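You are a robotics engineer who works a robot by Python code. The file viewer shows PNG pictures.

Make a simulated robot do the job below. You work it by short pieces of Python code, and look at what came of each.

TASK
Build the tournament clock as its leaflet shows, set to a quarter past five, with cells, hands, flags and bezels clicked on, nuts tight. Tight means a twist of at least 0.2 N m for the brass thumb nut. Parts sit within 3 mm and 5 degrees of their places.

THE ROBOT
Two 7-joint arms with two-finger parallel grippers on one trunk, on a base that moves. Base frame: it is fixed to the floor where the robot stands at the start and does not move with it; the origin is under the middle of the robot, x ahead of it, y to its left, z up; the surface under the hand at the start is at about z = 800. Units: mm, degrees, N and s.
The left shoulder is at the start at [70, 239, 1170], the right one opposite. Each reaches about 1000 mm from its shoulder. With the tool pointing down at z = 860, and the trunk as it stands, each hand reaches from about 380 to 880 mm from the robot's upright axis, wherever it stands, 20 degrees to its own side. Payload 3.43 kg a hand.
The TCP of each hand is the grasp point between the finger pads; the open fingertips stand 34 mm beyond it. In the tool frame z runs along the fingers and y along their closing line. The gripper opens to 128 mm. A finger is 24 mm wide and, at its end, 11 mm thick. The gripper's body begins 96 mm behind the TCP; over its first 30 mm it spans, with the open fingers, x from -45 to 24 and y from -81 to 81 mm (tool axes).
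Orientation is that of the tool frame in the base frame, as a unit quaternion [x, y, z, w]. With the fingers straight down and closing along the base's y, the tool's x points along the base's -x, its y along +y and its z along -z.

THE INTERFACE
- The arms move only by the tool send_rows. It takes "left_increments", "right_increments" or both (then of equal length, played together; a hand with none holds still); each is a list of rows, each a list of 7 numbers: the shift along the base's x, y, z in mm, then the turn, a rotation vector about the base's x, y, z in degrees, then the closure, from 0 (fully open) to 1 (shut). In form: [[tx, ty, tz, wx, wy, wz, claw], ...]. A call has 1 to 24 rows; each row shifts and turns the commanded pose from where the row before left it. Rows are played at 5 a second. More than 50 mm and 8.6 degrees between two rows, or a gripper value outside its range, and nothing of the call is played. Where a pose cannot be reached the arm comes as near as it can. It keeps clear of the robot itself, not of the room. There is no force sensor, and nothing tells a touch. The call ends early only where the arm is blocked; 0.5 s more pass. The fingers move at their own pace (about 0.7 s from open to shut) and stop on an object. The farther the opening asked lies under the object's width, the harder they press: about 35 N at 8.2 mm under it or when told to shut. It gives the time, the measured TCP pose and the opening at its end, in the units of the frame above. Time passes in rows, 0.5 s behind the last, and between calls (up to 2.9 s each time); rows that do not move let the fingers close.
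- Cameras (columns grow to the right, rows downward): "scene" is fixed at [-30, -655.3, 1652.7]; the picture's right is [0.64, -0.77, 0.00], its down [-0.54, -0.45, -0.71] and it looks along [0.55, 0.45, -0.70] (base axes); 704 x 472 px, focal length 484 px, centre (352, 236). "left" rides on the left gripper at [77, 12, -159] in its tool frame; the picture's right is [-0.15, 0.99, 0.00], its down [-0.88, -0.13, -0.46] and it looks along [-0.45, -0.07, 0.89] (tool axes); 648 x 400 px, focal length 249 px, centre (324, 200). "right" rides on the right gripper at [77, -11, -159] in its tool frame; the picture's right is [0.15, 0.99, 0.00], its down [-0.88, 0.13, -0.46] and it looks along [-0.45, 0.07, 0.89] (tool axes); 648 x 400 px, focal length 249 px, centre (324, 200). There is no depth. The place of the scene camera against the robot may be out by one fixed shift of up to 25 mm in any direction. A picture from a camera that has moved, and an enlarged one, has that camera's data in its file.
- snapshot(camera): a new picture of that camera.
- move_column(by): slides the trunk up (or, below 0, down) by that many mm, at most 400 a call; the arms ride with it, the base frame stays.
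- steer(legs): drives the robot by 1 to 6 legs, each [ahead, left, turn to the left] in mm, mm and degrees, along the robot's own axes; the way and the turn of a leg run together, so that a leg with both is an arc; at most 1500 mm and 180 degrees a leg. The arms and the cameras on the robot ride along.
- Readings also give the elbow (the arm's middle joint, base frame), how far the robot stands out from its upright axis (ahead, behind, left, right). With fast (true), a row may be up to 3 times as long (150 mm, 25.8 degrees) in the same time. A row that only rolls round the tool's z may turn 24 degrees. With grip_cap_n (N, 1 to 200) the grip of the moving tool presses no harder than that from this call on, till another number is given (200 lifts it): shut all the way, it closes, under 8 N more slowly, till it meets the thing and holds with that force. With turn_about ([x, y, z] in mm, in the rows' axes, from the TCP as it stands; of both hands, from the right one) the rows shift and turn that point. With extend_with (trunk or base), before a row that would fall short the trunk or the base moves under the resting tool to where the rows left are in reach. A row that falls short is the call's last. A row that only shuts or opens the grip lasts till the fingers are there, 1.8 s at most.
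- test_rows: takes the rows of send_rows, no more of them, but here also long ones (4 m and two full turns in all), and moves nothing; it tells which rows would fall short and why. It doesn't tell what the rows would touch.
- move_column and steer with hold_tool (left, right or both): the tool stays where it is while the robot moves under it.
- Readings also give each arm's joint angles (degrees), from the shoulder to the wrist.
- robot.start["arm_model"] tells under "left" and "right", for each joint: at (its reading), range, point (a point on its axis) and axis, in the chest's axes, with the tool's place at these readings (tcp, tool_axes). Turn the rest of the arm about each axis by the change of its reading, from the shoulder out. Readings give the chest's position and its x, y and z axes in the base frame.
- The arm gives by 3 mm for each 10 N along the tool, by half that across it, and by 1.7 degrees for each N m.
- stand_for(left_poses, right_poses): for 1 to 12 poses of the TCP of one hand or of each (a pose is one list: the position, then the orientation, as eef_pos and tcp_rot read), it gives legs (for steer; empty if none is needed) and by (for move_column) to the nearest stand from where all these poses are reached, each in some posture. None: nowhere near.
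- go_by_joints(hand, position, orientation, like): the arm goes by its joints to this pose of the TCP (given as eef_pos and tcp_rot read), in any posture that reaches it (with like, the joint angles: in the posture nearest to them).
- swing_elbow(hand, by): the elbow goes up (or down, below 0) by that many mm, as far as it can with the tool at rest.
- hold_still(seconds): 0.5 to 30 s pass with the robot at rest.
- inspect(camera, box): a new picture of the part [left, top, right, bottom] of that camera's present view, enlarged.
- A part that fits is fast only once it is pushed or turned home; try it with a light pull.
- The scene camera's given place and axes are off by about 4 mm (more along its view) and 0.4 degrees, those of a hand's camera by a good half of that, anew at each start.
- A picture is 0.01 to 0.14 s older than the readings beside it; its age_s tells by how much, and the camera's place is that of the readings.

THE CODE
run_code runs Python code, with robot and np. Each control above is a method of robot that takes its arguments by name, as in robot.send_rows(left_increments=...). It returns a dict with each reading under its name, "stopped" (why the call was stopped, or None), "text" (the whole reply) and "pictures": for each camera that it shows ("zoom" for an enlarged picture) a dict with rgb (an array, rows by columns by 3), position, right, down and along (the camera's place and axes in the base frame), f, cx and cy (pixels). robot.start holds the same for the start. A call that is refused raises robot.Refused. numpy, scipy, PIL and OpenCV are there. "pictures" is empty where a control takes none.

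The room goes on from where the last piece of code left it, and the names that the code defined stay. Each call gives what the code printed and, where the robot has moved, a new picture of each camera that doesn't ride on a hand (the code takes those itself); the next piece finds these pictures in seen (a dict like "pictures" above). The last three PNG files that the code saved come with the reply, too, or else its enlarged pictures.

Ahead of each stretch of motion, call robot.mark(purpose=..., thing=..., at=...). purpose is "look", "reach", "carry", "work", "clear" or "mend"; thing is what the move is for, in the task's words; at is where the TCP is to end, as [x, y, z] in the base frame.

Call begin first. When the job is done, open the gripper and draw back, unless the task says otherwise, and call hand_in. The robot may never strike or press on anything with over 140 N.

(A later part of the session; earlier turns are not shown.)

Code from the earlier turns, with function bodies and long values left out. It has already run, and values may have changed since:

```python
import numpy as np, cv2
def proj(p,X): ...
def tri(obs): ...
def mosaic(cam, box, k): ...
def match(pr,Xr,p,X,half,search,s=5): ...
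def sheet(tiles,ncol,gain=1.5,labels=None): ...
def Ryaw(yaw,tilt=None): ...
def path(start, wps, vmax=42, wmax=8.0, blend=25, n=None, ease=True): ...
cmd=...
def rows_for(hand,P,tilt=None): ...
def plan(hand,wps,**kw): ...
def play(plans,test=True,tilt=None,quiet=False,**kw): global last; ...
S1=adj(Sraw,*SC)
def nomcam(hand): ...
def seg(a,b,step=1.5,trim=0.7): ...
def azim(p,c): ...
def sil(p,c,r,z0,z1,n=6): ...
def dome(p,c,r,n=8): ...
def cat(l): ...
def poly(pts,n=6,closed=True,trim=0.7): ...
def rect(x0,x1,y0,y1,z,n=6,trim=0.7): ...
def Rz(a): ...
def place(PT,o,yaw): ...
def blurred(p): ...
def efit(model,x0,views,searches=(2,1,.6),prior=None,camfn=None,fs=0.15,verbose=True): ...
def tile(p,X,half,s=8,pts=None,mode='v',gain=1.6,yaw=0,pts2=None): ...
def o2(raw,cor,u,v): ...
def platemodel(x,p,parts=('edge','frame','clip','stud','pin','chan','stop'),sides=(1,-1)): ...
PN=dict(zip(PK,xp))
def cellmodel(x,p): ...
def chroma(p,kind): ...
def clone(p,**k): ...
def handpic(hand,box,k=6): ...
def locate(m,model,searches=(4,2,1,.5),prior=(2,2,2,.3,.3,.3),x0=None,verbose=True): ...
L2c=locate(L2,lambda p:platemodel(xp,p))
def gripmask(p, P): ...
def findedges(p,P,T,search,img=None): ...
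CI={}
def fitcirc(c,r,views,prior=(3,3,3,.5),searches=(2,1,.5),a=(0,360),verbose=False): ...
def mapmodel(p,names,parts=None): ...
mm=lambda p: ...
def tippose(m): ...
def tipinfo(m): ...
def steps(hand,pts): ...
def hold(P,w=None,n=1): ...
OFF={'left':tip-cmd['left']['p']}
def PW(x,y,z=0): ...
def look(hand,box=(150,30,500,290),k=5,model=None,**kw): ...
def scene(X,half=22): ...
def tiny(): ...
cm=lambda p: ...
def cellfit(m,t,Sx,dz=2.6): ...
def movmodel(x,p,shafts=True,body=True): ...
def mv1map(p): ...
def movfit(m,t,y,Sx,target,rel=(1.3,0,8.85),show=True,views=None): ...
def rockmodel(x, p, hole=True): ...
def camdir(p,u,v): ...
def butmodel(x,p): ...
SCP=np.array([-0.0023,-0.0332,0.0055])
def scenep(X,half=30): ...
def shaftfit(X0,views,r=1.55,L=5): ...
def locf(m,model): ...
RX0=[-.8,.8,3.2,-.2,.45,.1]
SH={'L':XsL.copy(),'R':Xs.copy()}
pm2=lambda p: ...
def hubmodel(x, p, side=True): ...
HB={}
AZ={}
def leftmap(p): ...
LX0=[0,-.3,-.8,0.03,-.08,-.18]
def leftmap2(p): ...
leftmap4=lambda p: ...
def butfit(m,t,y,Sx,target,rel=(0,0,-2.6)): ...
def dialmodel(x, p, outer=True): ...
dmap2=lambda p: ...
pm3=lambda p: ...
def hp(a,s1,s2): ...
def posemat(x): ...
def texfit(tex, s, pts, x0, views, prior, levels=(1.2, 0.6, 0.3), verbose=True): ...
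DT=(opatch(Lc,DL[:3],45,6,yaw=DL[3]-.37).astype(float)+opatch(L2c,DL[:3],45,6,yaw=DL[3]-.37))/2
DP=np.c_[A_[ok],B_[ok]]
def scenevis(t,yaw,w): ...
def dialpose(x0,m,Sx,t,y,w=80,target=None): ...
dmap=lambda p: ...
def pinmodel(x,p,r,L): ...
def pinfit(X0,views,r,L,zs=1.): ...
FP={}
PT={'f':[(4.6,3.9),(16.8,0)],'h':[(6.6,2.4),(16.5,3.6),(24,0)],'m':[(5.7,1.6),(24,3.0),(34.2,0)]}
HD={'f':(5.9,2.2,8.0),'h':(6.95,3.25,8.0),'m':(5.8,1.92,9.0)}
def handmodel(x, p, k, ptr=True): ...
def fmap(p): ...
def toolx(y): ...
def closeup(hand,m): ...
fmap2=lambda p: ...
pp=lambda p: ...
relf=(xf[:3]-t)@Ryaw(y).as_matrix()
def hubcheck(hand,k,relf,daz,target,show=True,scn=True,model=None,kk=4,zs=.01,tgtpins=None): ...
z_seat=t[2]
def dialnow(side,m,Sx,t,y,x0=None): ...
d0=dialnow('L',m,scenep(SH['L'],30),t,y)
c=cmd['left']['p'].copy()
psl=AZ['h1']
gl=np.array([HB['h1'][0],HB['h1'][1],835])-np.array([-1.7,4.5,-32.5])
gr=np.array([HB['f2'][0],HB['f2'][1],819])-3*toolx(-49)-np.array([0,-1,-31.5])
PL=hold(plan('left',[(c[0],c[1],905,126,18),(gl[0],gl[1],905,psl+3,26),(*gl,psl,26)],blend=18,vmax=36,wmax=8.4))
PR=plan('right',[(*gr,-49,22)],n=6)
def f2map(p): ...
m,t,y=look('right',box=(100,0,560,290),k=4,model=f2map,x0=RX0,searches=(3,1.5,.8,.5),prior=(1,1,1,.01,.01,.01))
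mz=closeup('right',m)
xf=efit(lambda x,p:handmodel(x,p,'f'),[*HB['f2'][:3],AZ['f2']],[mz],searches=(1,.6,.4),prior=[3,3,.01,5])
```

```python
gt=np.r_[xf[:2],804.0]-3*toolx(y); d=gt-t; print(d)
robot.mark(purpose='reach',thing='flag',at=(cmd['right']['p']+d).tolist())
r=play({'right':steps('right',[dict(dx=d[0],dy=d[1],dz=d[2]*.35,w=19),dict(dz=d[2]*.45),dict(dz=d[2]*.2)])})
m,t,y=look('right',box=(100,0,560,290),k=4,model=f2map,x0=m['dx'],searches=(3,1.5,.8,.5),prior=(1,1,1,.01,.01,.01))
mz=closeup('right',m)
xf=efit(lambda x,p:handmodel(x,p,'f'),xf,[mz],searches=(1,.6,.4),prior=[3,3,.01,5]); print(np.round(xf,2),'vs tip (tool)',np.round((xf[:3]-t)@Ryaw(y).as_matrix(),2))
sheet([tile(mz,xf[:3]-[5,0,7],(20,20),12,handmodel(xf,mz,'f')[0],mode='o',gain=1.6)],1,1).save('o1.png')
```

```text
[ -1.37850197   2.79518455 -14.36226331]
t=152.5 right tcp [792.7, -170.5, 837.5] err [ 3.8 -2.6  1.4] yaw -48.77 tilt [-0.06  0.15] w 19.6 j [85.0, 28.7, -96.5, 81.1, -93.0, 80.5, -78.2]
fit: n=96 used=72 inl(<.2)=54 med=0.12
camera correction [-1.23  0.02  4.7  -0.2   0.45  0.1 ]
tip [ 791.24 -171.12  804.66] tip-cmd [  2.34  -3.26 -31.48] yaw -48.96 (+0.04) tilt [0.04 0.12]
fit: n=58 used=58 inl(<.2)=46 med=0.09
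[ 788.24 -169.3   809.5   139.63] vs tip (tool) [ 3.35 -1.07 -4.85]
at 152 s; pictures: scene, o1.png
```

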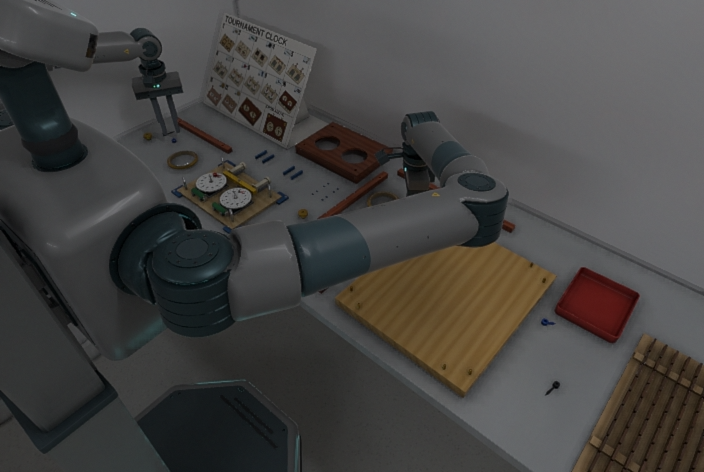

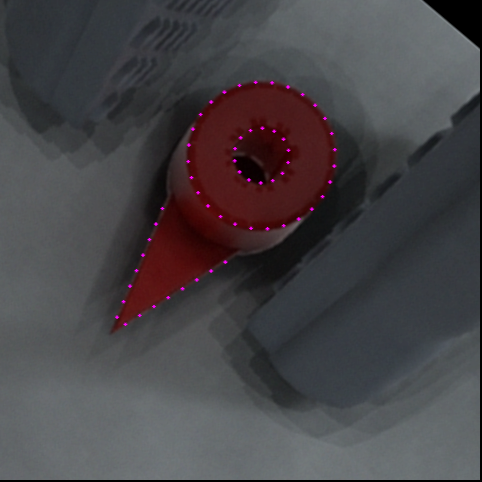

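```python
d=Ryaw(y).as_matrix()@np.array([0.2,-1.0,1.2])
r=play({'right':steps('right',[dict(dx=d[0],dy=d[1],dz=d[2]),dict(),dict(w=0)])},grip_cap_n=16)
m,t,y=look('right',box=(100,0,560,290),k=4,model=f2map,x0=m['dx'],searches=(1.5,.8,.5),prior=(1,1,1,.01,.01,.01))
mz=closeup('right',m)
xf=efit(lambda x,p:handmodel(x,p,'f'),xf,[mz],searches=(1.5,.8,.4),prior=[3,3,.01,5]); relf=(xf[:3]-t)@tippose(m)[1]; daz=xf[3]-y; print(np.round(xf,2),'vs tip (tool)',np.round(relf,2),'az-yaw',daz)
sheet([tile(mz,xf[:3]-[5,0,7],(20,20),12,handmodel(xf,mz,'f')[0],mode='o',gain=2)],1,1).save('o1.png')
ps=-45.9-daz
c=cmd['right']['p'].copy(); gt=np.r_[FP['R'][:2],855]-relf[0]*toolx(ps); g=gt-np.array([2.4,-1.5,-32])
P=hold(plan('right',[(c[0],c[1],900,-56,0),(g[0],g[1],900,ps+2,0),(*g,ps,0)],blend=14,vmax=30,wmax=8.55)); print(len(P),ps)
print(robot.test_rows(right_increments=rows_for('right',P[::2]))['text'])
```

```text
t=153.7 right tcp [790.4, -170.8, 836.6] err [ 2.4 -2.4  1.7] yaw -48.93 tilt [-0.27  0.25] w 11.1 j [85.0, 28.7, -96.6, 81.1, -93.1, 80.5, -78.2]
fit: n=96 used=45 inl(<.2)=29 med=0.14
camera correction [-1.31 -0.48  4.98 -0.2   0.45  0.1 ]
tip [ 790.28 -171.97  802.58] tip-cmd [  2.26  -3.6  -32.36] yaw -49.00 (+0.00) tilt [-0.15  0.2 ]
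fit: n=58 used=57 inl(<.2)=43 med=0.11
[ 788.16 -169.21  809.5   140.3 ] vs tip (tool) [ 3.47  0.18 -6.92] az-yaw 189.30032765459612
26 -235.20032765459612
every row is in reach
at 154 s; pictures: scene, o1.png
```

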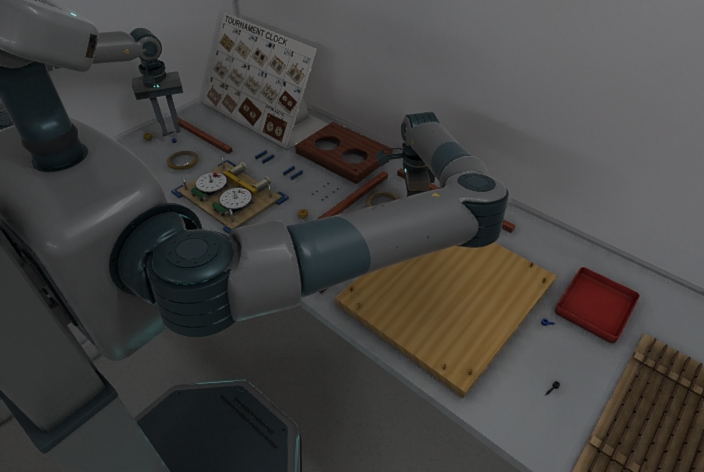

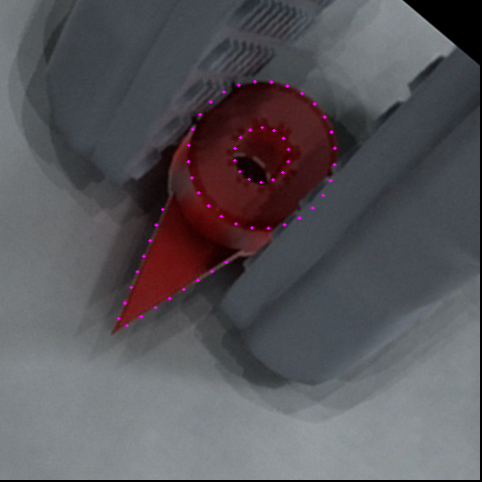

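```python
def sweep(hand,pts,yaw1,w1,blend=25,vmax=40,wmax=8.5,nmax=24,wat=0.5):
    # one flowing path: the turn is spread over the whole way
    c=cmd[hand]; W=np.array([c['p']]+[np.array(q,float) for q in pts]); s=np.r_[0,np.cumsum(np.linalg.norm(np.diff(W,axis=0),axis=1))]; s/=s[-1]
    wps=[(*W[i],c['yaw']+(yaw1-c['yaw'])*s[i],c['w'] if i==1 and len(W)>2 else w1) for i in range(1,len(W))]
    P=path([*W[0],c['yaw'],c['w']],wps,vmax=vmax,wmax=wmax,blend=blend)
    u=np.r_[0,np.cumsum(np.linalg.norm(np.diff(np.vstack([W[0],P[:,:3]]),axis=0),axis=1))]
    n=len(P); sp=np.ones(n)
    if n>=4: sp[0]=.45; sp[-1]=.25; sp[-2]=.65
    if abs(yaw1-c['yaw'])/sp.sum()>4: P[:,3]=c['yaw']+(yaw1-c['yaw'])*np.cumsum(sp)/sp.sum()
    return P if len(P)>=nmax and len(P)%24==0 else hold(P)
robot.mark(purpose='carry',thing='flag',at=g.tolist())
P=sweep('right',[(c[0],c[1],905),(g[0],g[1],905),g],ps,0,blend=30,wmax=8.45); print(len(P),np.abs(np.diff(P[:,3])).max())
r=play({'right':P})
m,t,y,xf=hubcheck('right','f',relf,daz,FP['R'],kk=5,zs=3)
```

```text
24 8.331110857028932
t=159.0 right tcp [568.1, 225.1, 887.7] err [ 4.7 -4.7  0.7] yaw 124.97 tilt [0.21 0.41] w 11.1 j [88.4, -12.5, -95.4, 85.9, -91.1, 84.5, 153.5]
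fit: n=256 used=172 inl(<.2)=144 med=0.05
camera correction [-2.5  -0.93  5.54 -0.09  0.26 -0.02]
tip [568.12 225.73 855.69] tip-cmd [  4.68  -4.03 -31.31] yaw 124.88 (+0.08) tilt [0.08 0.6 ]
hub [569.03 223.63 859.32 314.13] in tool [ 2.22  0.48 -3.64] az-yaw 189.25 vs pin [ 1.2  -1.78 22.14] bottom over plate 40.48
at 159 s; pictures: scene, o1.png
```

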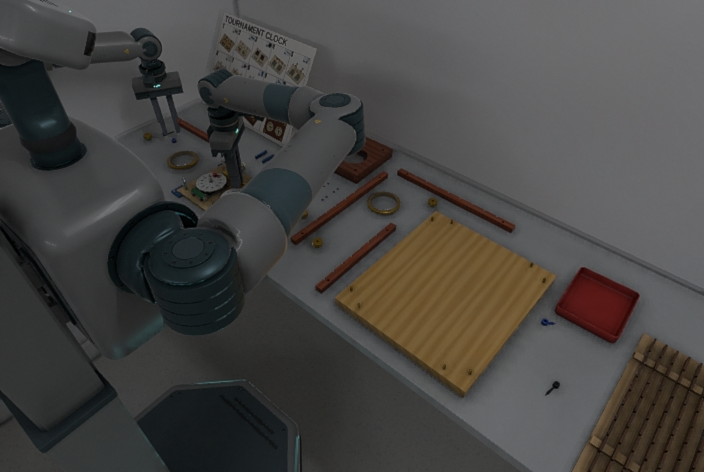

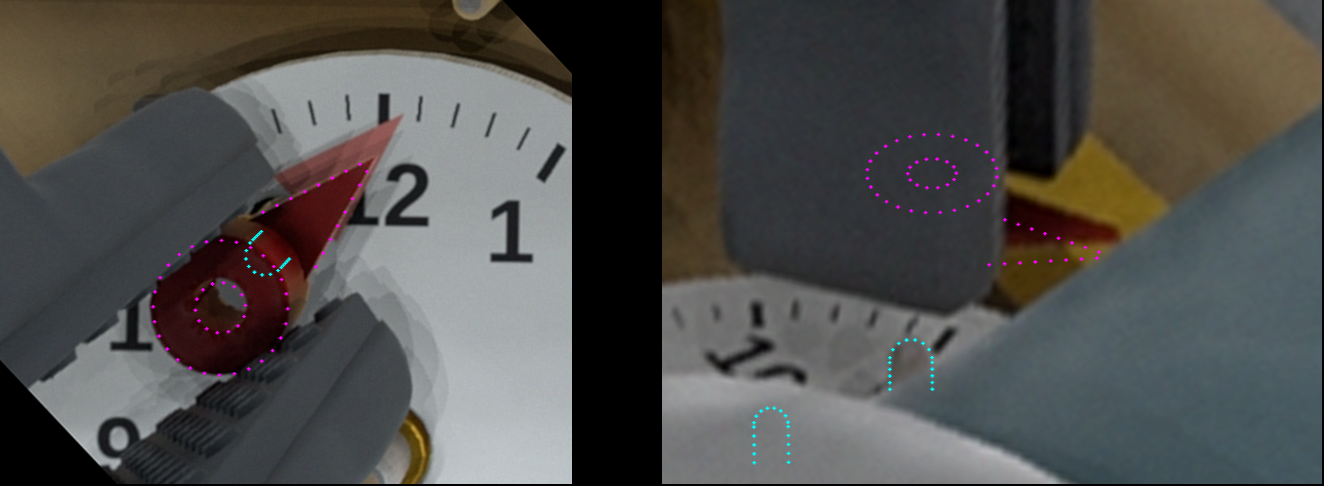

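```python
def ptrmodel(x,k,a0=0):
    R_,r_,h_=HD[k]; q=PT[k]; L=[]
    for s in (1,-1):
        for a,b in zip(q[:-1],q[1:]): L.append(seg([a[0],s*a[1],-h_+.6],[b[0],s*b[1],-h_+.6],8,1.5))
    return place(cat(L),x[:3],x[3])
def hub2(k,x0,mz,Sx,t,y,kind):
    sv=scenevis(t,y,2*HD[k][0]); Sk=chroma(Sx,kind) if kind else Sx; keep=sv(ptrmodel(x0,k)[0])
    def mdl(x,p):
        if p.get('cam')=='scene': P,T=ptrmodel(x,k); return P[keep],T[keep]
        return handmodel(x,p,k)
    return efit(mdl,x0,[mz,Sk],searches=(1,.6,.4),prior=[3,3,3,5])
mz=closeup('right',m); Sx=scenep(t,22); R=tippose(m)[1]
xf=hub2('f',np.r_[t+R@[3.25,.25,-6.3],xf[3]],mz,Sx,t,y,'r'); relf=(xf[:3]-t)@R; daz=xf[3]-y
print(np.round(xf,2),np.round(relf,2),daz,'vs pin',np.round(xf[:3]-FP['R'],2))
sheet([tile(mz,xf[:3]-[-4,4,7],(20,20),12,handmodel(xf,mz,'f')[0],mode='o',gain=1.6),tile(Sx,xf[:3]-[-4,4,7],(20,20),12,ptrmodel(xf,'f')[0],gain=1.6)],2,1).save('o1.png')
```

```text
fit: n=70 used=70 inl(<.2)=53 med=0.12
[569.98 222.78 862.35 313.84] [ 3.43  0.21 -6.68] 188.9659699013486 vs pin [ 2.16 -2.63 25.17]
at 159 s; pictures: o1.png
```

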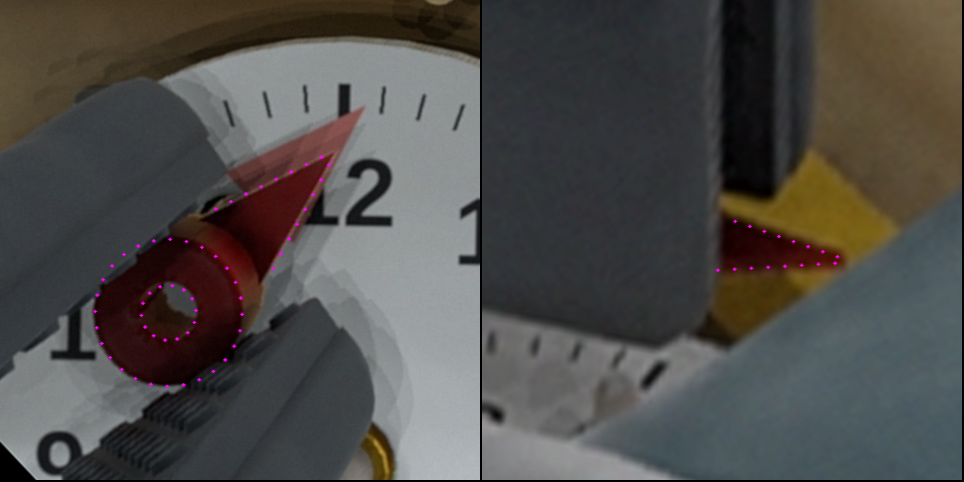

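```python
robot.mark(purpose='carry',thing='flag',at=[FP['R'][0]-2,FP['R'][1]+2.8,876])
r=play({'right':steps('right',[dict(dx=-1.9,dy=2.2,dz=-4.5,dyaw=.2),dict(dz=-5),dict(dz=-2.5)])})
m,t,y,xf=hubcheck('right','f',relf,daz,FP['R'],show=False,scn=False)
```

```text
t=160.0 right tcp [563.2, 230.1, 875.0] err [ 1.7 -1.9 -0. ] yaw 125.07 tilt [0.21 0.41] w 11.1 j [87.4, -13.1, -96.3, 85.6, -92.1, 83.8, 153.8]
fit: n=256 used=168 inl(<.2)=142 med=0.06
camera correction [-3.86 -1.11  5.54 -0.05  0.19 -0.18]
tip [563.85 229.31 842.57] tip-cmd [  2.31  -2.65 -32.43] yaw 125.00 (+0.00) tilt [-0.05  0.59]
hub [565.74 226.4  849.23 314.49] in tool [ 3.43  0.19 -6.68] az-yaw 189.49 vs pin [-2.09  0.98 12.05] bottom over plate 30.39
at 160 s; pictures: scene, o0.png
```

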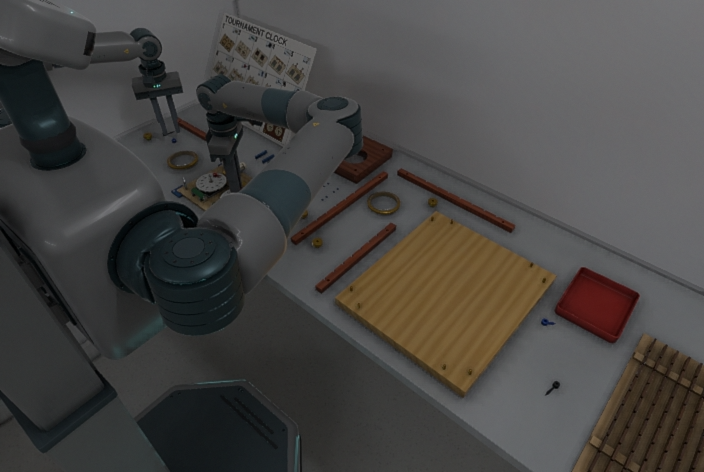

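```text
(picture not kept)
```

```python
r=play({'right':steps('right',[dict(dx=1.9,dy=-.9,dz=-.5,dyaw=-.2),dict()])})
m,t,y,xf=hubcheck('right','f',relf,daz,FP['R'],show=False,scn=False)
```

```text
t=160.5 right tcp [566.8, 228.0, 875.6] err [ 3.4 -3.1  1.1] yaw 125.07 tilt [0.21 0.41] w 11.1 j [87.4, -12.9, -96.3, 85.6, -92.1, 83.7, 153.7]
fit: n=256 used=164 inl(<.2)=144 med=0.06
camera correction [-2.5   0.32  4.45 -0.07  0.09 -0.15]
tip [565.46 228.15 842.29] tip-cmd [  2.02  -2.92 -32.21] yaw 124.96 (+0.16) tilt [0.   0.63]
hub [567.31 225.17 848.95 313.39] in tool [ 3.46  0.25 -6.68] az-yaw 188.43 vs pin [-0.52 -0.24 11.77] bottom over plate 30.11
at 161 s; pictures: scene, o0.png
```

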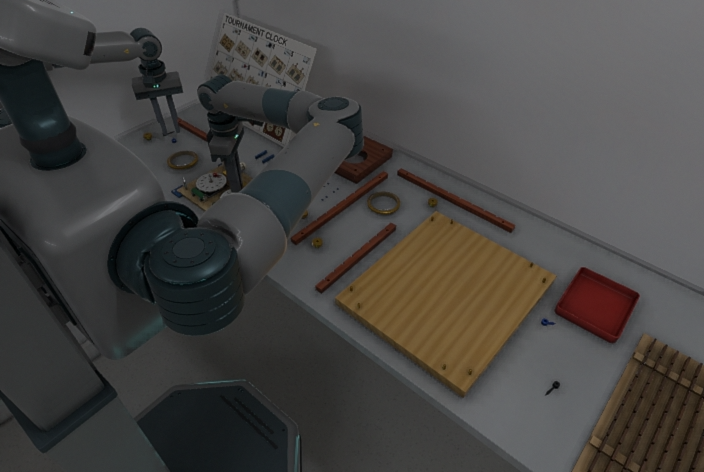

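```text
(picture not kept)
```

```python
robot.mark(purpose='work',thing='flag',at=[FP['R'][0]-2,FP['R'][1]+2.8,868])
r=play({'right':steps('right',[dict(dx=.45,dy=.2,dz=-.8),dict(dz=-1.6),dict(dz=-2),dict(dz=-1.8)])})
m,t,y,xf=hubcheck('right','f',relf,189.0,FP['R'],scn=False)
```

```text
t=161.7 right tcp [565.4, 228.4, 869.4] err [ 1.5 -2.9  1.1] yaw 125.07 tilt [0.21 0.41] w 11.1 j [86.9, -13.0, -96.8, 85.3, -92.5, 83.4, 153.6]
fit: n=256 used=159 inl(<.2)=139 med=0.06
camera correction [-2.84  0.09  4.52 -0.09  0.16 -0.03]
tip [565.74 228.42 836.28] tip-cmd [  1.85  -2.84 -32.02] yaw 124.97 (+0.17) tilt [-0.09  0.59]
hub [567.62 225.48 842.95 313.41] in tool [ 3.46  0.21 -6.68] az-yaw 188.44 vs pin [-0.21  0.07  5.76] bottom over plate 24.10
at 162 s; pictures: scene, o1.png
```

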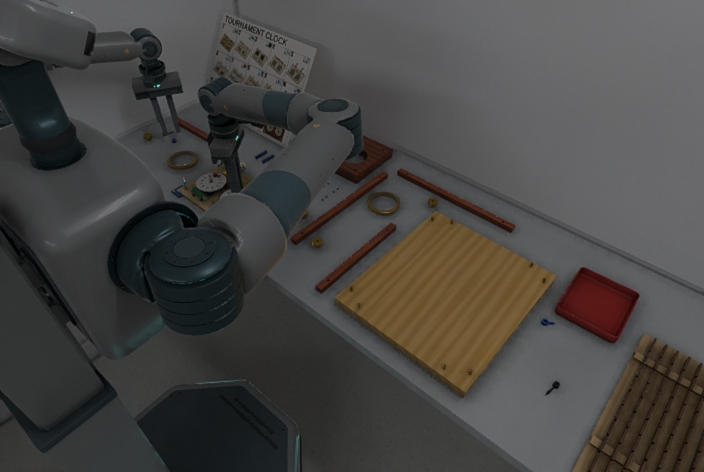

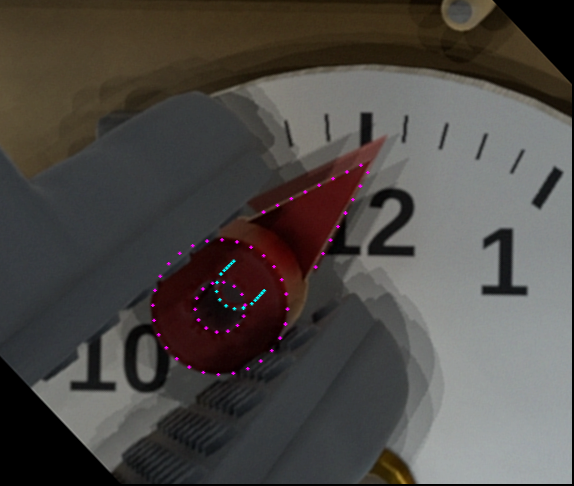

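```python
r=play({'right':steps('right',[dict(dx=.15,dz=-1.8,dyaw=.4),dict(dz=-2),dict(dz=-2),dict(dz=-2)])})
m,t,y,xf=hubcheck('right','f',relf,189.0,FP['R'],scn=False,show=False); z_seat=t[2]; press=OFF['right'][2]+32.0; print('press',press)
def dial1(side,m,t,x0=None):
    s=SH[side]; x0=[s[0],s[1],831.3,-1.0,0,0] if x0 is None else x0
    far=lambda P:np.linalg.norm(P[:,:2]-t[:2],axis=1)>16
    x=texfit(DT,6,DP,x0,[clone(m,vis=far)],prior=[3,3,3,3,.3,.3],verbose=False)
    print('dial',side,np.round(x,2),'top over plate %.2f'%(x[2]-PN['oz']),'vs tip',np.round(x[:3]-t,2)); return x
d0=dial1('R',m,t)
if abs(xf[2]-8-PN['oz']-20.8)<.7:
    r=play({'right':steps('right',[dict(dz=press-.5),dict(dz=2.3),dict()])})
    m,t,y,xf=hubcheck('right','f',relf,189.0,FP['R'],scn=False); print('hand rose',t[2]-z_seat)
    d1=dial1('R',m,t,d0+[0,0,(t[2]-z_seat)/2,0,0,0])
```

```text
t=162.6 right tcp [566.1, 227.4, 867.5] err [ 2.1 -3.9  7. ] yaw 124.97 tilt [-0.05  0.15] w 11.2 j [86.6, -13.3, -97.1, 84.7, -92.7, 83.3, 153.3]
fit: n=256 used=157 inl(<.2)=137 med=0.06
camera correction [-1.45  0.76  5.64 -0.12  0.13 -0.07]
tip [566.27 228.22 833.39] tip-cmd [  2.22  -3.04 -27.11] yaw 124.93 (-0.27) tilt [-0.24  0.51]
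hub [568.04 225.35 840.07 314.04] in tool [ 3.36  0.25 -6.68] az-yaw 189.11 vs pin [ 0.22 -0.06  2.88] bottom over plate 21.22
press 4.889887991497744
dial R [ 5.4603e+02  2.1597e+02  8.3078e+02 -7.3000e-01 -3.2000e-01  5.6000e-01] top over plate 19.93 vs tip [-20.23 -12.26  -2.61]
t=163.4 right tcp [566.4, 227.4, 867.4] err [ 2.4 -3.9  0.2] yaw 125.49 tilt [ 0.1  -0.05] w 11.1 j [86.8, -13.1, -97.1, 85.3, -92.9, 83.2, 153.2]
fit: n=256 used=156 inl(<.2)=134 med=0.07
camera correction [-1.55  0.54  5.82 -0.09  0.12 -0.09]
tip [566.71 228.26 833.13] tip-cmd [  2.67  -3.01 -34.06] yaw 125.42 (+0.22) tilt [-0.14  0.31]
hub [568.41 225.4  839.8  314.87] in tool [ 3.31  0.31 -6.68] az-yaw 189.45 vs pin [ 0.58 -0.01  2.62] bottom over plate 20.96
hand rose -0.26362294442492384
dial R [ 5.4678e+02  2.1560e+02  8.3119e+02 -9.0000e-02 -3.9000e-01  2.4000e-01] top over plate 20.35 vs tip [-19.93 -12.66  -1.93]
at 163 s; pictures: scene, o0.png, o1.png
```

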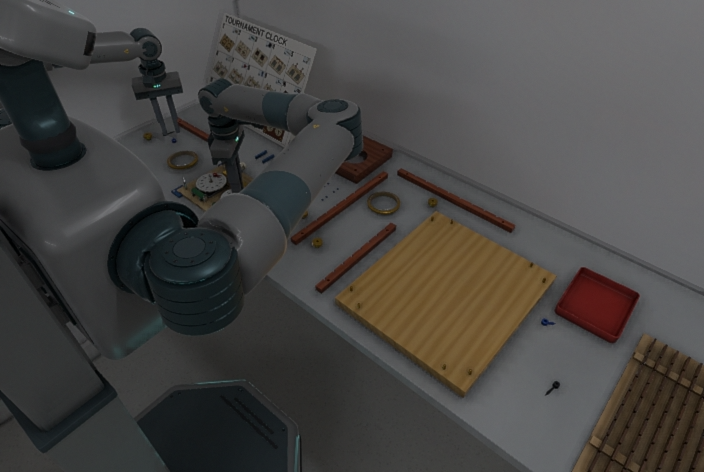

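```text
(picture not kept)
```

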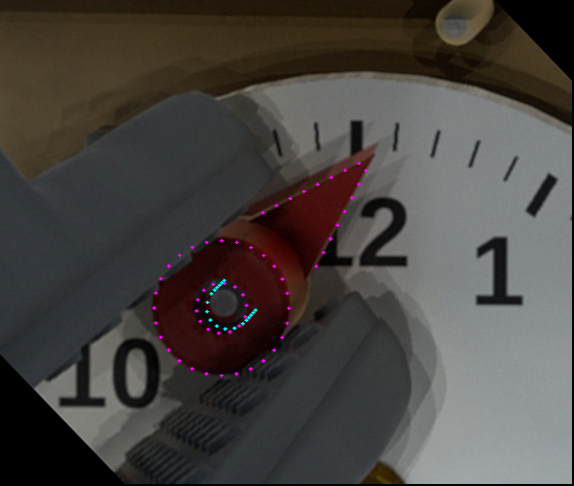

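```python
r=play({'right':steps('right',[dict(dz=1.6,dx=-.4,dyaw=-.4),dict()])})
m,t,y,xf=hubcheck('right','f',relf,189.0,FP['R'],scn=False); print('hand rose',t[2]-z_seat)
d1=dial1('R',m,t,d1+[0,0,(t[2]-z_seat)/2,0,0,0])
```

```text
t=164.0 right tcp [567.1, 229.0, 868.2] err [ 3.5 -2.3 -0.6] yaw 125.08 tilt [-0. -0.] w 11.1 j [86.9, -13.1, -97.0, 85.3, -92.7, 83.4, 153.8]
fit: n=256 used=158 inl(<.2)=141 med=0.06
camera correction [-3.68 -1.22  3.96 -0.11  0.18 -0.04]
tip [565.99 228.42 835.21] tip-cmd [  2.35  -2.84 -33.58] yaw 124.88 (+0.08) tilt [-0.22  0.32]
hub [567.67 225.54 841.89 314.34] in tool [ 3.33  0.32 -6.68] az-yaw 189.45 vs pin [-0.15  0.13  4.71] bottom over plate 23.05
hand rose 1.821933527958663
dial R [ 5.4597e+02  2.1586e+02  8.3313e+02 -4.2000e-01 -6.5000e-01 -4.0000e-02] top over plate 22.28 vs tip [-20.02 -12.56  -2.08]
at 164 s; pictures: scene, o1.png
```

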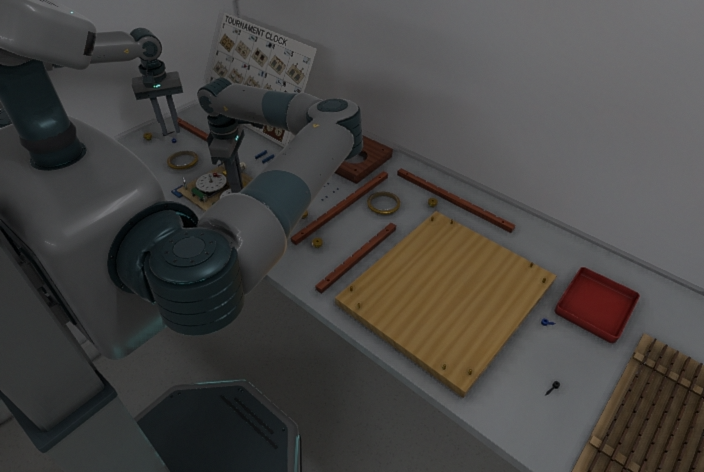

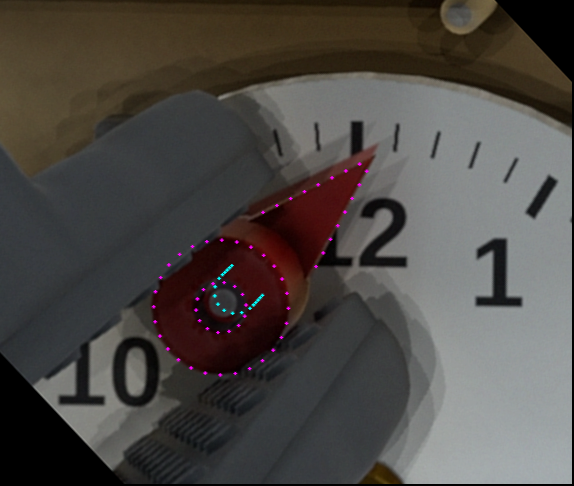

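```python
c=cmd['right']['p'].copy()
robot.mark(purpose='clear',thing='flag',at=[c[0],c[1],890])
play({'right':steps('right',[dict(dz=-3,dyaw=-.2),dict(),dict(w=15),dict(dz=6),dict(dz=12)])},quiet=True)
c=cmd['right']['p'].copy(); psr=AZ['h2']
gr=np.array([HB['h2'][0],HB['h2'][1],845])-3*toolx(psr)-np.array([1.5,-3,-32])
gl=np.array([HB['h1'][0],HB['h1'][1],819])-3*toolx(psl)-np.array([-1.7,4,-32.3])
robot.mark(purpose='reach',thing='hour hand',at=gl.tolist())
PR=sweep('right',[(c[0],c[1],915),(gr[0],gr[1],915),gr],psr,24,blend=30,vmax=45,wmax=8.45); print(len(PR))
PL=plan('left',[(*gl,psl,24)],n=5)
r=play({'left':PL,'right':PR})
def h1map(p): return cat([mapmodel(p,['nutC','h1','h5']),hubmodel(HB['h1'],p),hubmodel(HB['m1'],p)])
m,t,y=look('left',box=(60,0,600,290),k=4,model=h1map,x0=LX0,searches=(3,1.5,.8,.5),prior=(1,1,1,.02,.02,.02))
mz=closeup('left',m)
xh=efit(lambda x,p:handmodel(x,p,'h'),[*HB['h1'][:3],AZ['h1']],[mz],searches=(1,.6,.4),prior=[3,3,.01,5]); print(np.round(xh,2),'vs tip',np.round(xh[:3]-t,2))
sheet([tile(m,xh[:3],(120,110),3,h1map(m)[0],mode='o',gain=1.3),tile(m,xh[:3]+[4,6,-7],(24,24),13,handmodel(xh,mz,'h')[0],mode='o',gain=1.5)],2,1).save('o1.png')
Sx=scenep(PW(10,0,10),44); Sraw_=scene(PW(10,0,10),44)
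for n,X in (('scrNR',[466.4,144,808.9]),('scrFR',CI['scrFR'][:3]),('scrFL',[656,390.4,808.8])):
    Y,cc=match(S1,np.array(X),Sraw_,np.array(X),4.5,3); print(n,np.round(Y-X,2),cc)
X=PW(-69.2,-118.3); Y,cc=match(S1,X+[20,0,0],Sraw_,X+[20,0,0],4,3); print('plate side',np.round(Y-X-[20,0,0],2),cc)
X=PW(-50.3,-99.4,38); Y,cc=match(S1,X,Sraw_,X,5,3); print('stud',np.round(Y-X,2),cc)
```

```text
24
t=171.2 left tcp [623.6, 604.5, 851.5] err [-0.8  2.1  0.2] yaw 58.92 tilt [-0.26 -0.01] w 24.3 j [87.8, 77.9, -100.1, 91.5, -90.6, 77.5, -107.5]
t=171.2 right tcp [713.8, -574.0, 880.1] err [ 1.2 -3.2  3.1] yaw -54.00 tilt [-0.05 -0.1 ] w 23.4 j [86.9, 65.7, -94.3, 78.5, -89.9, 82.7, -113.1]
fit: n=168 used=96 inl(<.2)=90 med=0.08
camera correction [ 0.99  1.51  0.05  0.03 -0.06 -0.25]
tip [623.54 606.62 820.32] tip-cmd [ -0.85   4.18 -30.98] yaw 58.94 (-0.03) tilt [-0.27  0.08]
fit: n=74 used=66 inl(<.2)=52 med=0.08
[621.12 603.82 809.25  58.2 ] vs tip [ -2.42  -2.8  -11.08]
scrNR [ 0.04 -0.04  0.  ] 0.9854142665863037
scrFR [0.02 0.13 0.  ] 0.9857068061828613
scrFL [-0.01 -0.15  0.  ] 0.9545899629592896
plate side [0.2  0.72 0.  ] 0.9959664940834045
stud [-0.55  0.71  0.  ] 0.8502635955810547
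at 171 s; pictures: scene, o1.png
```

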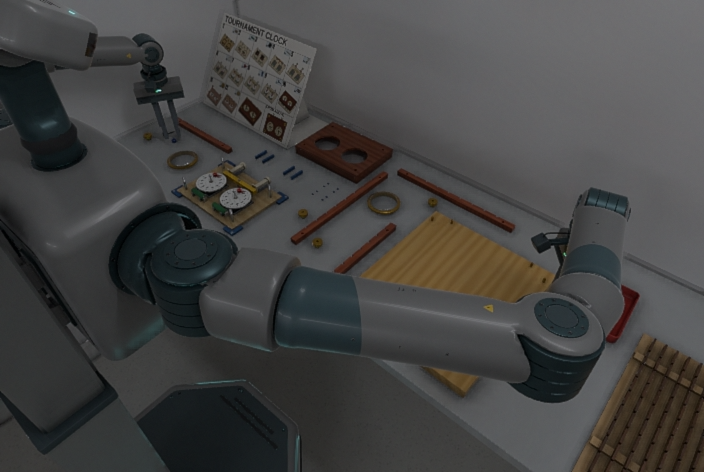

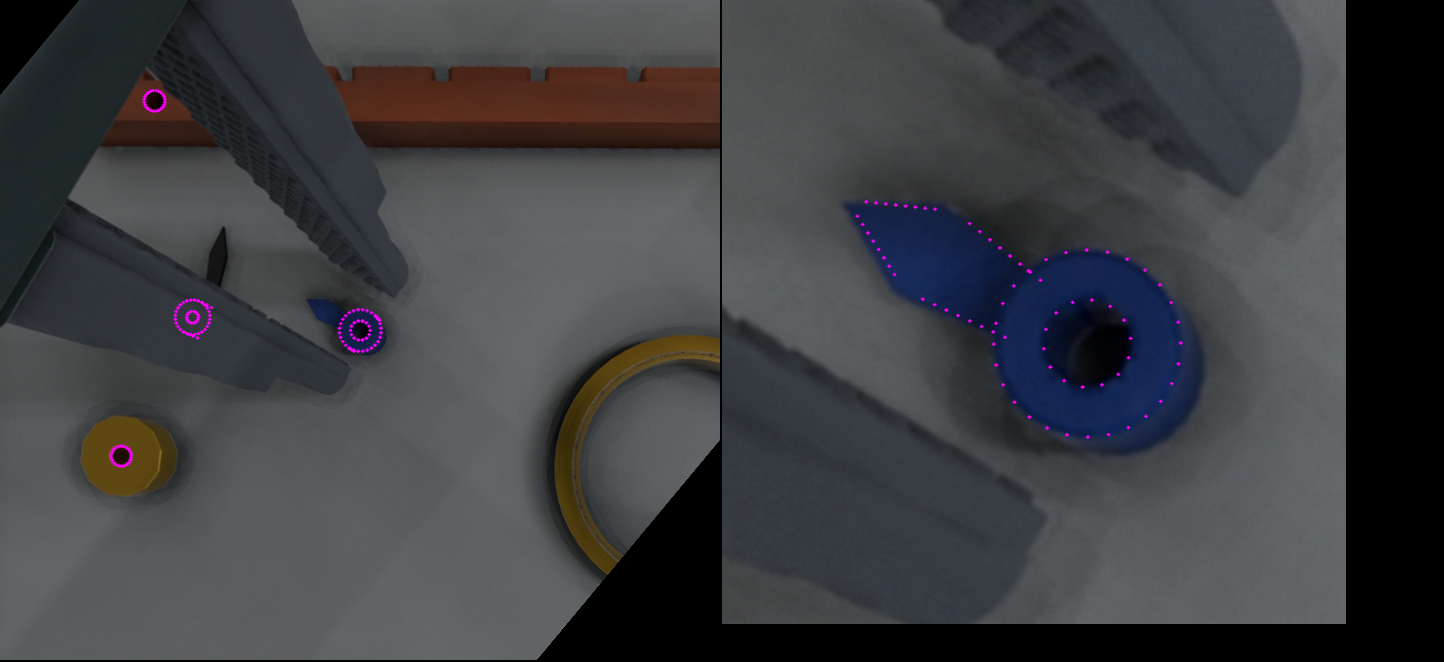

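```python
def downto(hand,k,xh,t,y,mapf,thing,ztip=804.0,off=3.,w=None):
    gt=np.r_[xh[:2],ztip]-off*toolx(y); d=gt-t; w=w or 2*HD[k][0]+7
    robot.mark(purpose='reach',thing=thing,at=(cmd[hand]['p']+d).tolist())
    play({hand:steps(hand,[dict(dx=d[0],dy=d[1],dz=d[2]*.35,w=w),dict(dz=d[2]*.45),dict(dz=d[2]*.2)])})
    return hubtable(hand,k,xh,mapf)
def hubtable(hand,k,xh,mapf):
    m,t,y=look(hand,box=(60,0,600,290),k=4,model=mapf,x0=LX0 if hand=='left' else RX0,searches=(3,1.5,.8,.5),prior=(1,1,1,.01,.01,.01))
    mz=closeup(hand,m)
    xh=efit(lambda x,p:handmodel(x,p,k),xh,[mz],searches=(1.2,.6,.4),prior=[3,3,.01,5]); rel=(xh[:3]-t)@tippose(m)[1]
    print(np.round(xh,2),'in tool',np.round(rel,2),'az-yaw',round(xh[3]-y,2))
    ctr=xh[:3]-[0,0,7]+Rz(xh[3])@[PT[k][-1][0]/3,0,0]
    sheet([tile(mz,ctr,(24,24),10,handmodel(xh,mz,k)[0],mode='o',gain=1.8)],1,1).save('o1.png')
    return m,t,y,xh,rel
def closeup(hand,m):
    return clone(mosaic(hand,(270,100,378,226),6),nomask=1,tcp=m['tcp'],q=m['q'],**{k:m[k] for k in ('position','right','down','along')})
m,t,y,xh,rel=downto('left','h',xh,t,y,h1map,'hour hand')
```

```text
t=172.3 left tcp [623.0, 604.1, 836.2] err [-0.5  1.9  1.2] yaw 58.92 tilt [-0.26 -0.01] w 21.2 j [86.0, 77.5, -100.5, 90.9, -90.9, 75.4, -107.6]
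fit: n=168 used=96 inl(<.2)=84 med=0.11
camera correction [ 0.07  1.16 -0.45  0.03 -0.08 -0.19]
tip [622.38 607.11 803.26] tip-cmd [ -1.13   4.91 -31.72] yaw 58.96 (-0.01) tilt [-0.28  0.14]
fit: n=74 used=67 inl(<.2)=48 med=0.12
[621.17 603.82 809.25  59.9 ] in tool [ 3.48 -0.67 -5.97] az-yaw 0.94
at 172 s; pictures: scene, o1.png
```

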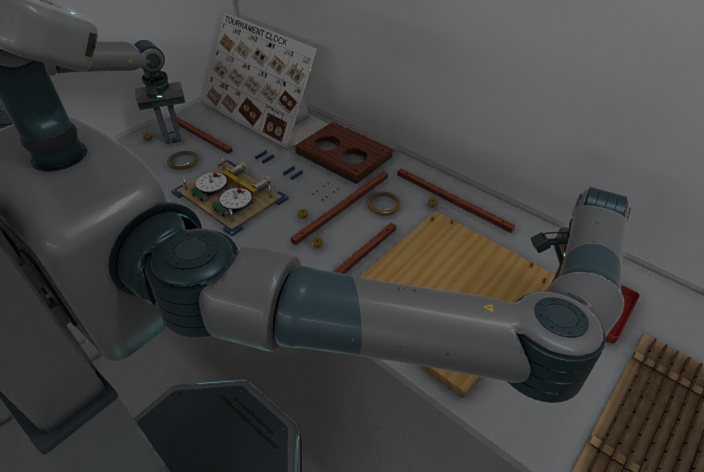

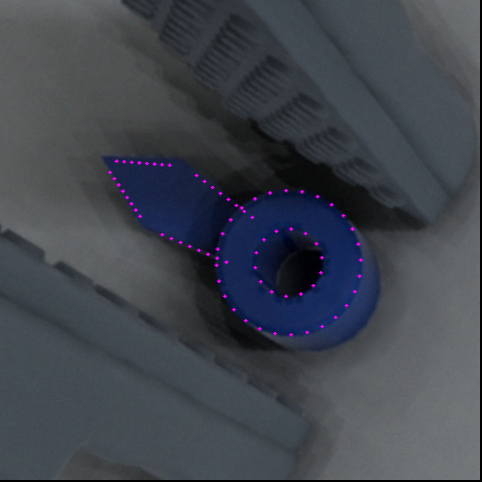

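```python
def shapefit(k,xh,p):
    q0=np.array(PT[k]).ravel()
    def mdl(x,p):
        PT[k]=[tuple(v) for v in x[4:].reshape(-1,2)]; return handmodel(x[:4],p,k)
    pr=[1,1,.01,5]+[.001,1]+([1,1] if len(q0)==6 else [])+[1,.001]
    x=efit(mdl,np.r_[xh,q0],[p],searches=(1,.7,.4),prior=pr); PT[k]=[tuple(v) for v in x[4:].reshape(-1,2)]; print(np.round(x,2)); return x[:4]
mz=closeup('left',m); xh=shapefit('h',xh,chroma(mz,'b'))
d=Ryaw(y).as_matrix()@np.array([0,rel[1],0])
r=play({'left':steps('left',[dict(dx=d[0],dy=d[1]),dict(w=0)])},grip_cap_n=16)
m,t,y,xh,rel=hubtable('left','h',xh,h1map)
mz=closeup('left',m); xh2=efit(lambda x,p:handmodel(x,p,'h'),xh,[chroma(mz,'b')],searches=(.8,.4),prior=[3,3,.01,5]); print(np.round(xh2,2)); daz=xh2[3]-y
```

```text
fit: n=74 used=70 inl(<.2)=60 med=0.04
[621.16 603.72 809.25  59.28   6.6    2.35  17.32   4.    24.14   0.  ]
t=173.2 left tcp [623.0, 604.4, 836.3] err [-1.1  2.5  1.3] yaw 58.82 tilt [ 0.01 -0.26] w 12.5 j [85.9, 77.6, -100.5, 91.1, -91.3, 75.3, -107.4]
fit: n=168 used=70 inl(<.2)=56 med=0.09
camera correction [ 0.59 -0.35  1.    0.03 -0.08 -0.18]
tip [622.65 607.39 803.4 ] tip-cmd [ -1.43   5.53 -31.57] yaw 58.93 (-0.04) tilt [ 0.05 -0.18]
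fit: n=74 used=73 inl(<.2)=64 med=0.09
[620.82 604.12 809.25  57.9 ] in tool [ 3.73 -0.13 -5.85] az-yaw -1.03
fit: n=74 used=65 inl(<.2)=56 med=0.07
[620.76 604.18 809.25  57.81]
at 173 s; pictures: scene, o1.png
```

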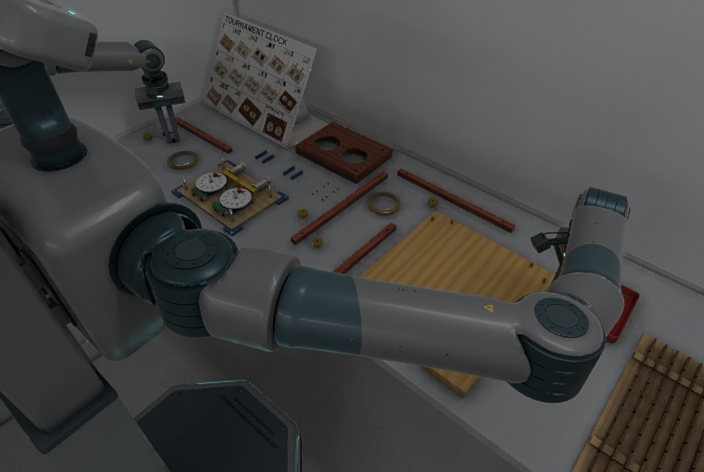

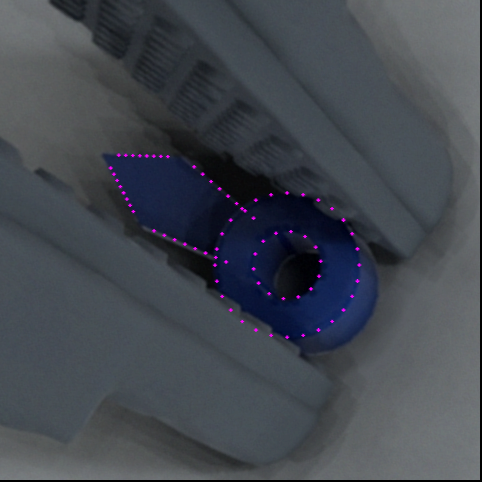

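```python
def scenefix():
    global SCP
    S=locate(scene(PW(10,0,10),44),pm3,x0=np.r_[0,0,0,SCP],searches=(1,.5),prior=(.001,.001,.001,.1,.1,.1),verbose=False); SCP=S['dx'][3:]; print('SCP',np.round(SCP,4)); return S
Sx=scenefix()
for s in 'LR':
    X=pinfit(SH[s],[Sx],1.55,4.5,.01); print(s,np.round(X-SH[s],2)); SH[s]=X
    x=texfit(DT,6,DP,[X[0],X[1],831.3,-1,0,0],[clone(Sx,vis=lambda P:np.linalg.norm(P[:,:2]-FP[s][:2]-[6,4],axis=1)>14)],prior=[3,3,.01,3,.01,.01],verbose=False); print('dial',np.round(x[:4],2))
relh=rel.copy(); ps=201.35-daz
c=cmd['left']['p'].copy(); gt=np.r_[SH['L'][:2],858]-relh[0]*toolx(ps); g=gt-np.array([-1.8,4.3,-32])
robot.mark(purpose='carry',thing='hour hand',at=g.tolist())
P=sweep('left',[(c[0],c[1],908),(g[0],g[1],908),g],ps,0,blend=25,vmax=30,wmax=8.45); print(len(P))
r=play({'left':P})
m,t,y,xh=hubcheck('left','h',relh,daz,SH['L'],kk=5)
```

```text
SCP [ 0.0021 -0.0342 -0.0006]
L [0.1  0.17 0.  ]
dial [548.26 319.62 831.3   -1.12]
R [-0.17 -0.06  0.  ]
dial [ 5.4600e+02  2.1598e+02  8.3130e+02 -7.0000e-01]
20
t=177.6 left tcp [546.0, 316.1, 893.2] err [-1.2  2.1  3.2] yaw -157.99 tilt [-0.25  0.07] w 12.4 j [88.6, 65.0, -96.2, 131.9, -95.5, 84.5, 89.2]
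fit: n=256 used=199 inl(<.2)=175 med=0.07
camera correction [-0.61  0.29 -0.44  0.04 -0.04 -0.21]
tip [545.82 316.77 860.5 ] tip-cmd [ -1.36   2.77 -29.5 ] yaw -157.89 (-0.35) tilt [-0.26 -0.03]
hub [ 549.36  318.35  866.35 -158.74] in tool [ 3.86 -0.11 -5.85] az-yaw -0.85 vs pin [ 0.53 -1.38 20.47] bottom over plate 47.51
at 178 s; pictures: scene, o1.png
```

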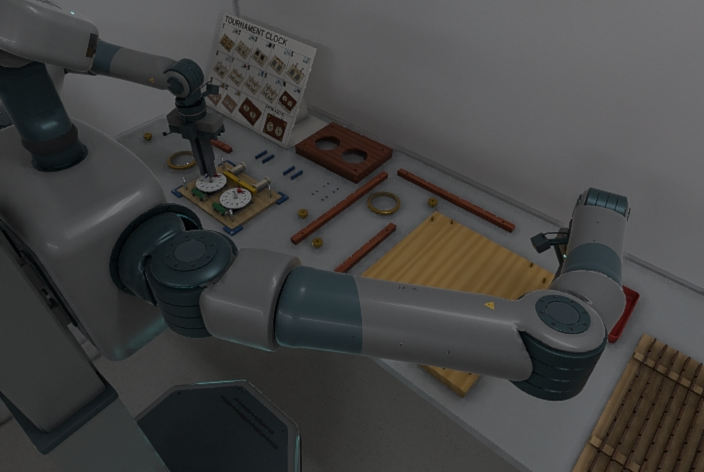

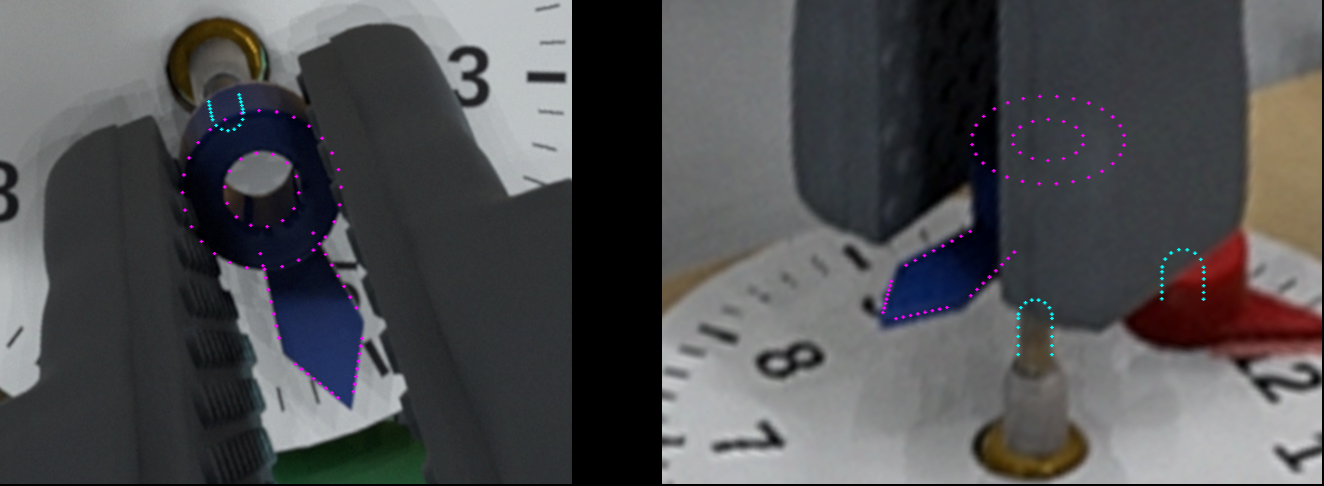

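```python
relh=(xh[:3]-t)@tippose(m)[1]
robot.mark(purpose='carry',thing='hour hand',at=(cmd['left']['p']+[-.8,1,-14]).tolist())
r=play({'left':steps('left',[dict(dx=-.9,dy=1.0,dz=-4),dict(dz=-5),dict(dz=-3.5),dict(dz=-1.5)])})
m,t,y,xh=hubcheck('left','h',relh,daz,SH['L'],show=False,scn=False)
```

```text
t=178.7 left tcp [544.6, 317.5, 878.0] err [-1.7  2.5  2. ] yaw -157.99 tilt [-0.25  0.07] w 12.4 j [86.8, 64.9, -96.8, 131.5, -97.5, 83.4, 89.1]
fit: n=256 used=195 inl(<.2)=170 med=0.07
camera correction [-0.15 -0.56  0.47  0.01  0.02 -0.24]
tip [545.47 317.67 845.44] tip-cmd [ -0.82   2.66 -30.56] yaw -157.94 (-0.40) tilt [-0.26 -0.01]
hub [ 548.98  319.22  851.29 -158.74] in tool [ 3.83 -0.1  -5.85] az-yaw -0.81 vs pin [ 0.15 -0.51  5.41] bottom over plate 32.44
at 179 s; pictures: scene, o0.png
```

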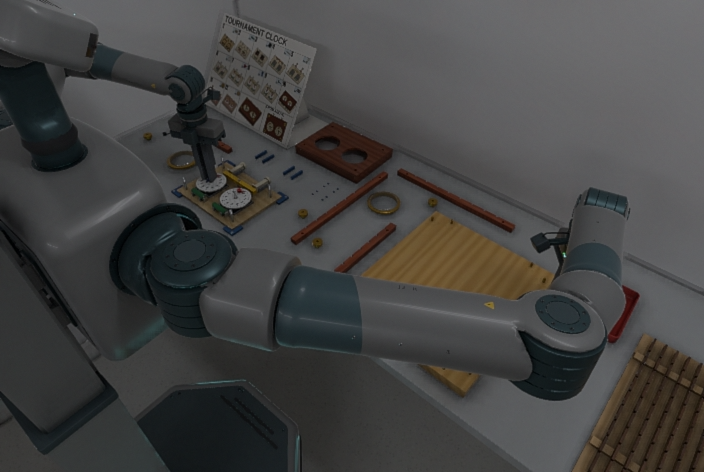

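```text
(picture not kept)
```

```python
robot.mark(purpose='work',thing='hour hand',at=(cmd['left']['p']+[-.3,.45,-8]).tolist())
r=play({'left':steps('left',[dict(dx=-.3,dy=.45,dz=-1.2,dyaw=.1),dict(dz=-2),dict(dz=-2.3),dict(dz=-2)])})
m,t,y,xh=hubcheck('left','h',relh,daz,SH['L'])
```

```text
t=180.1 left tcp [544.2, 317.3, 868.0] err [-1.8  1.8 -0.5] yaw -157.52 tilt [-0.13  0.09] w 12.4 j [85.7, 65.0, -97.1, 131.6, -98.8, 82.7, 89.7]
fit: n=256 used=185 inl(<.2)=166 med=0.06
camera correction [-0.13 -0.37  0.27  0.02 -0.08 -0.24]
tip [543.94 318.35 836.38] tip-cmd [ -2.05   2.89 -32.12] yaw -157.43 (+0.01) tilt [-0.26 -0.03]
hub [ 547.42  319.96  842.23 -158.2 ] in tool [ 3.82 -0.12 -5.85] az-yaw -0.78 vs pin [-1.42  0.22 -3.65] bottom over plate 23.38
at 180 s; pictures: scene, o1.png
```

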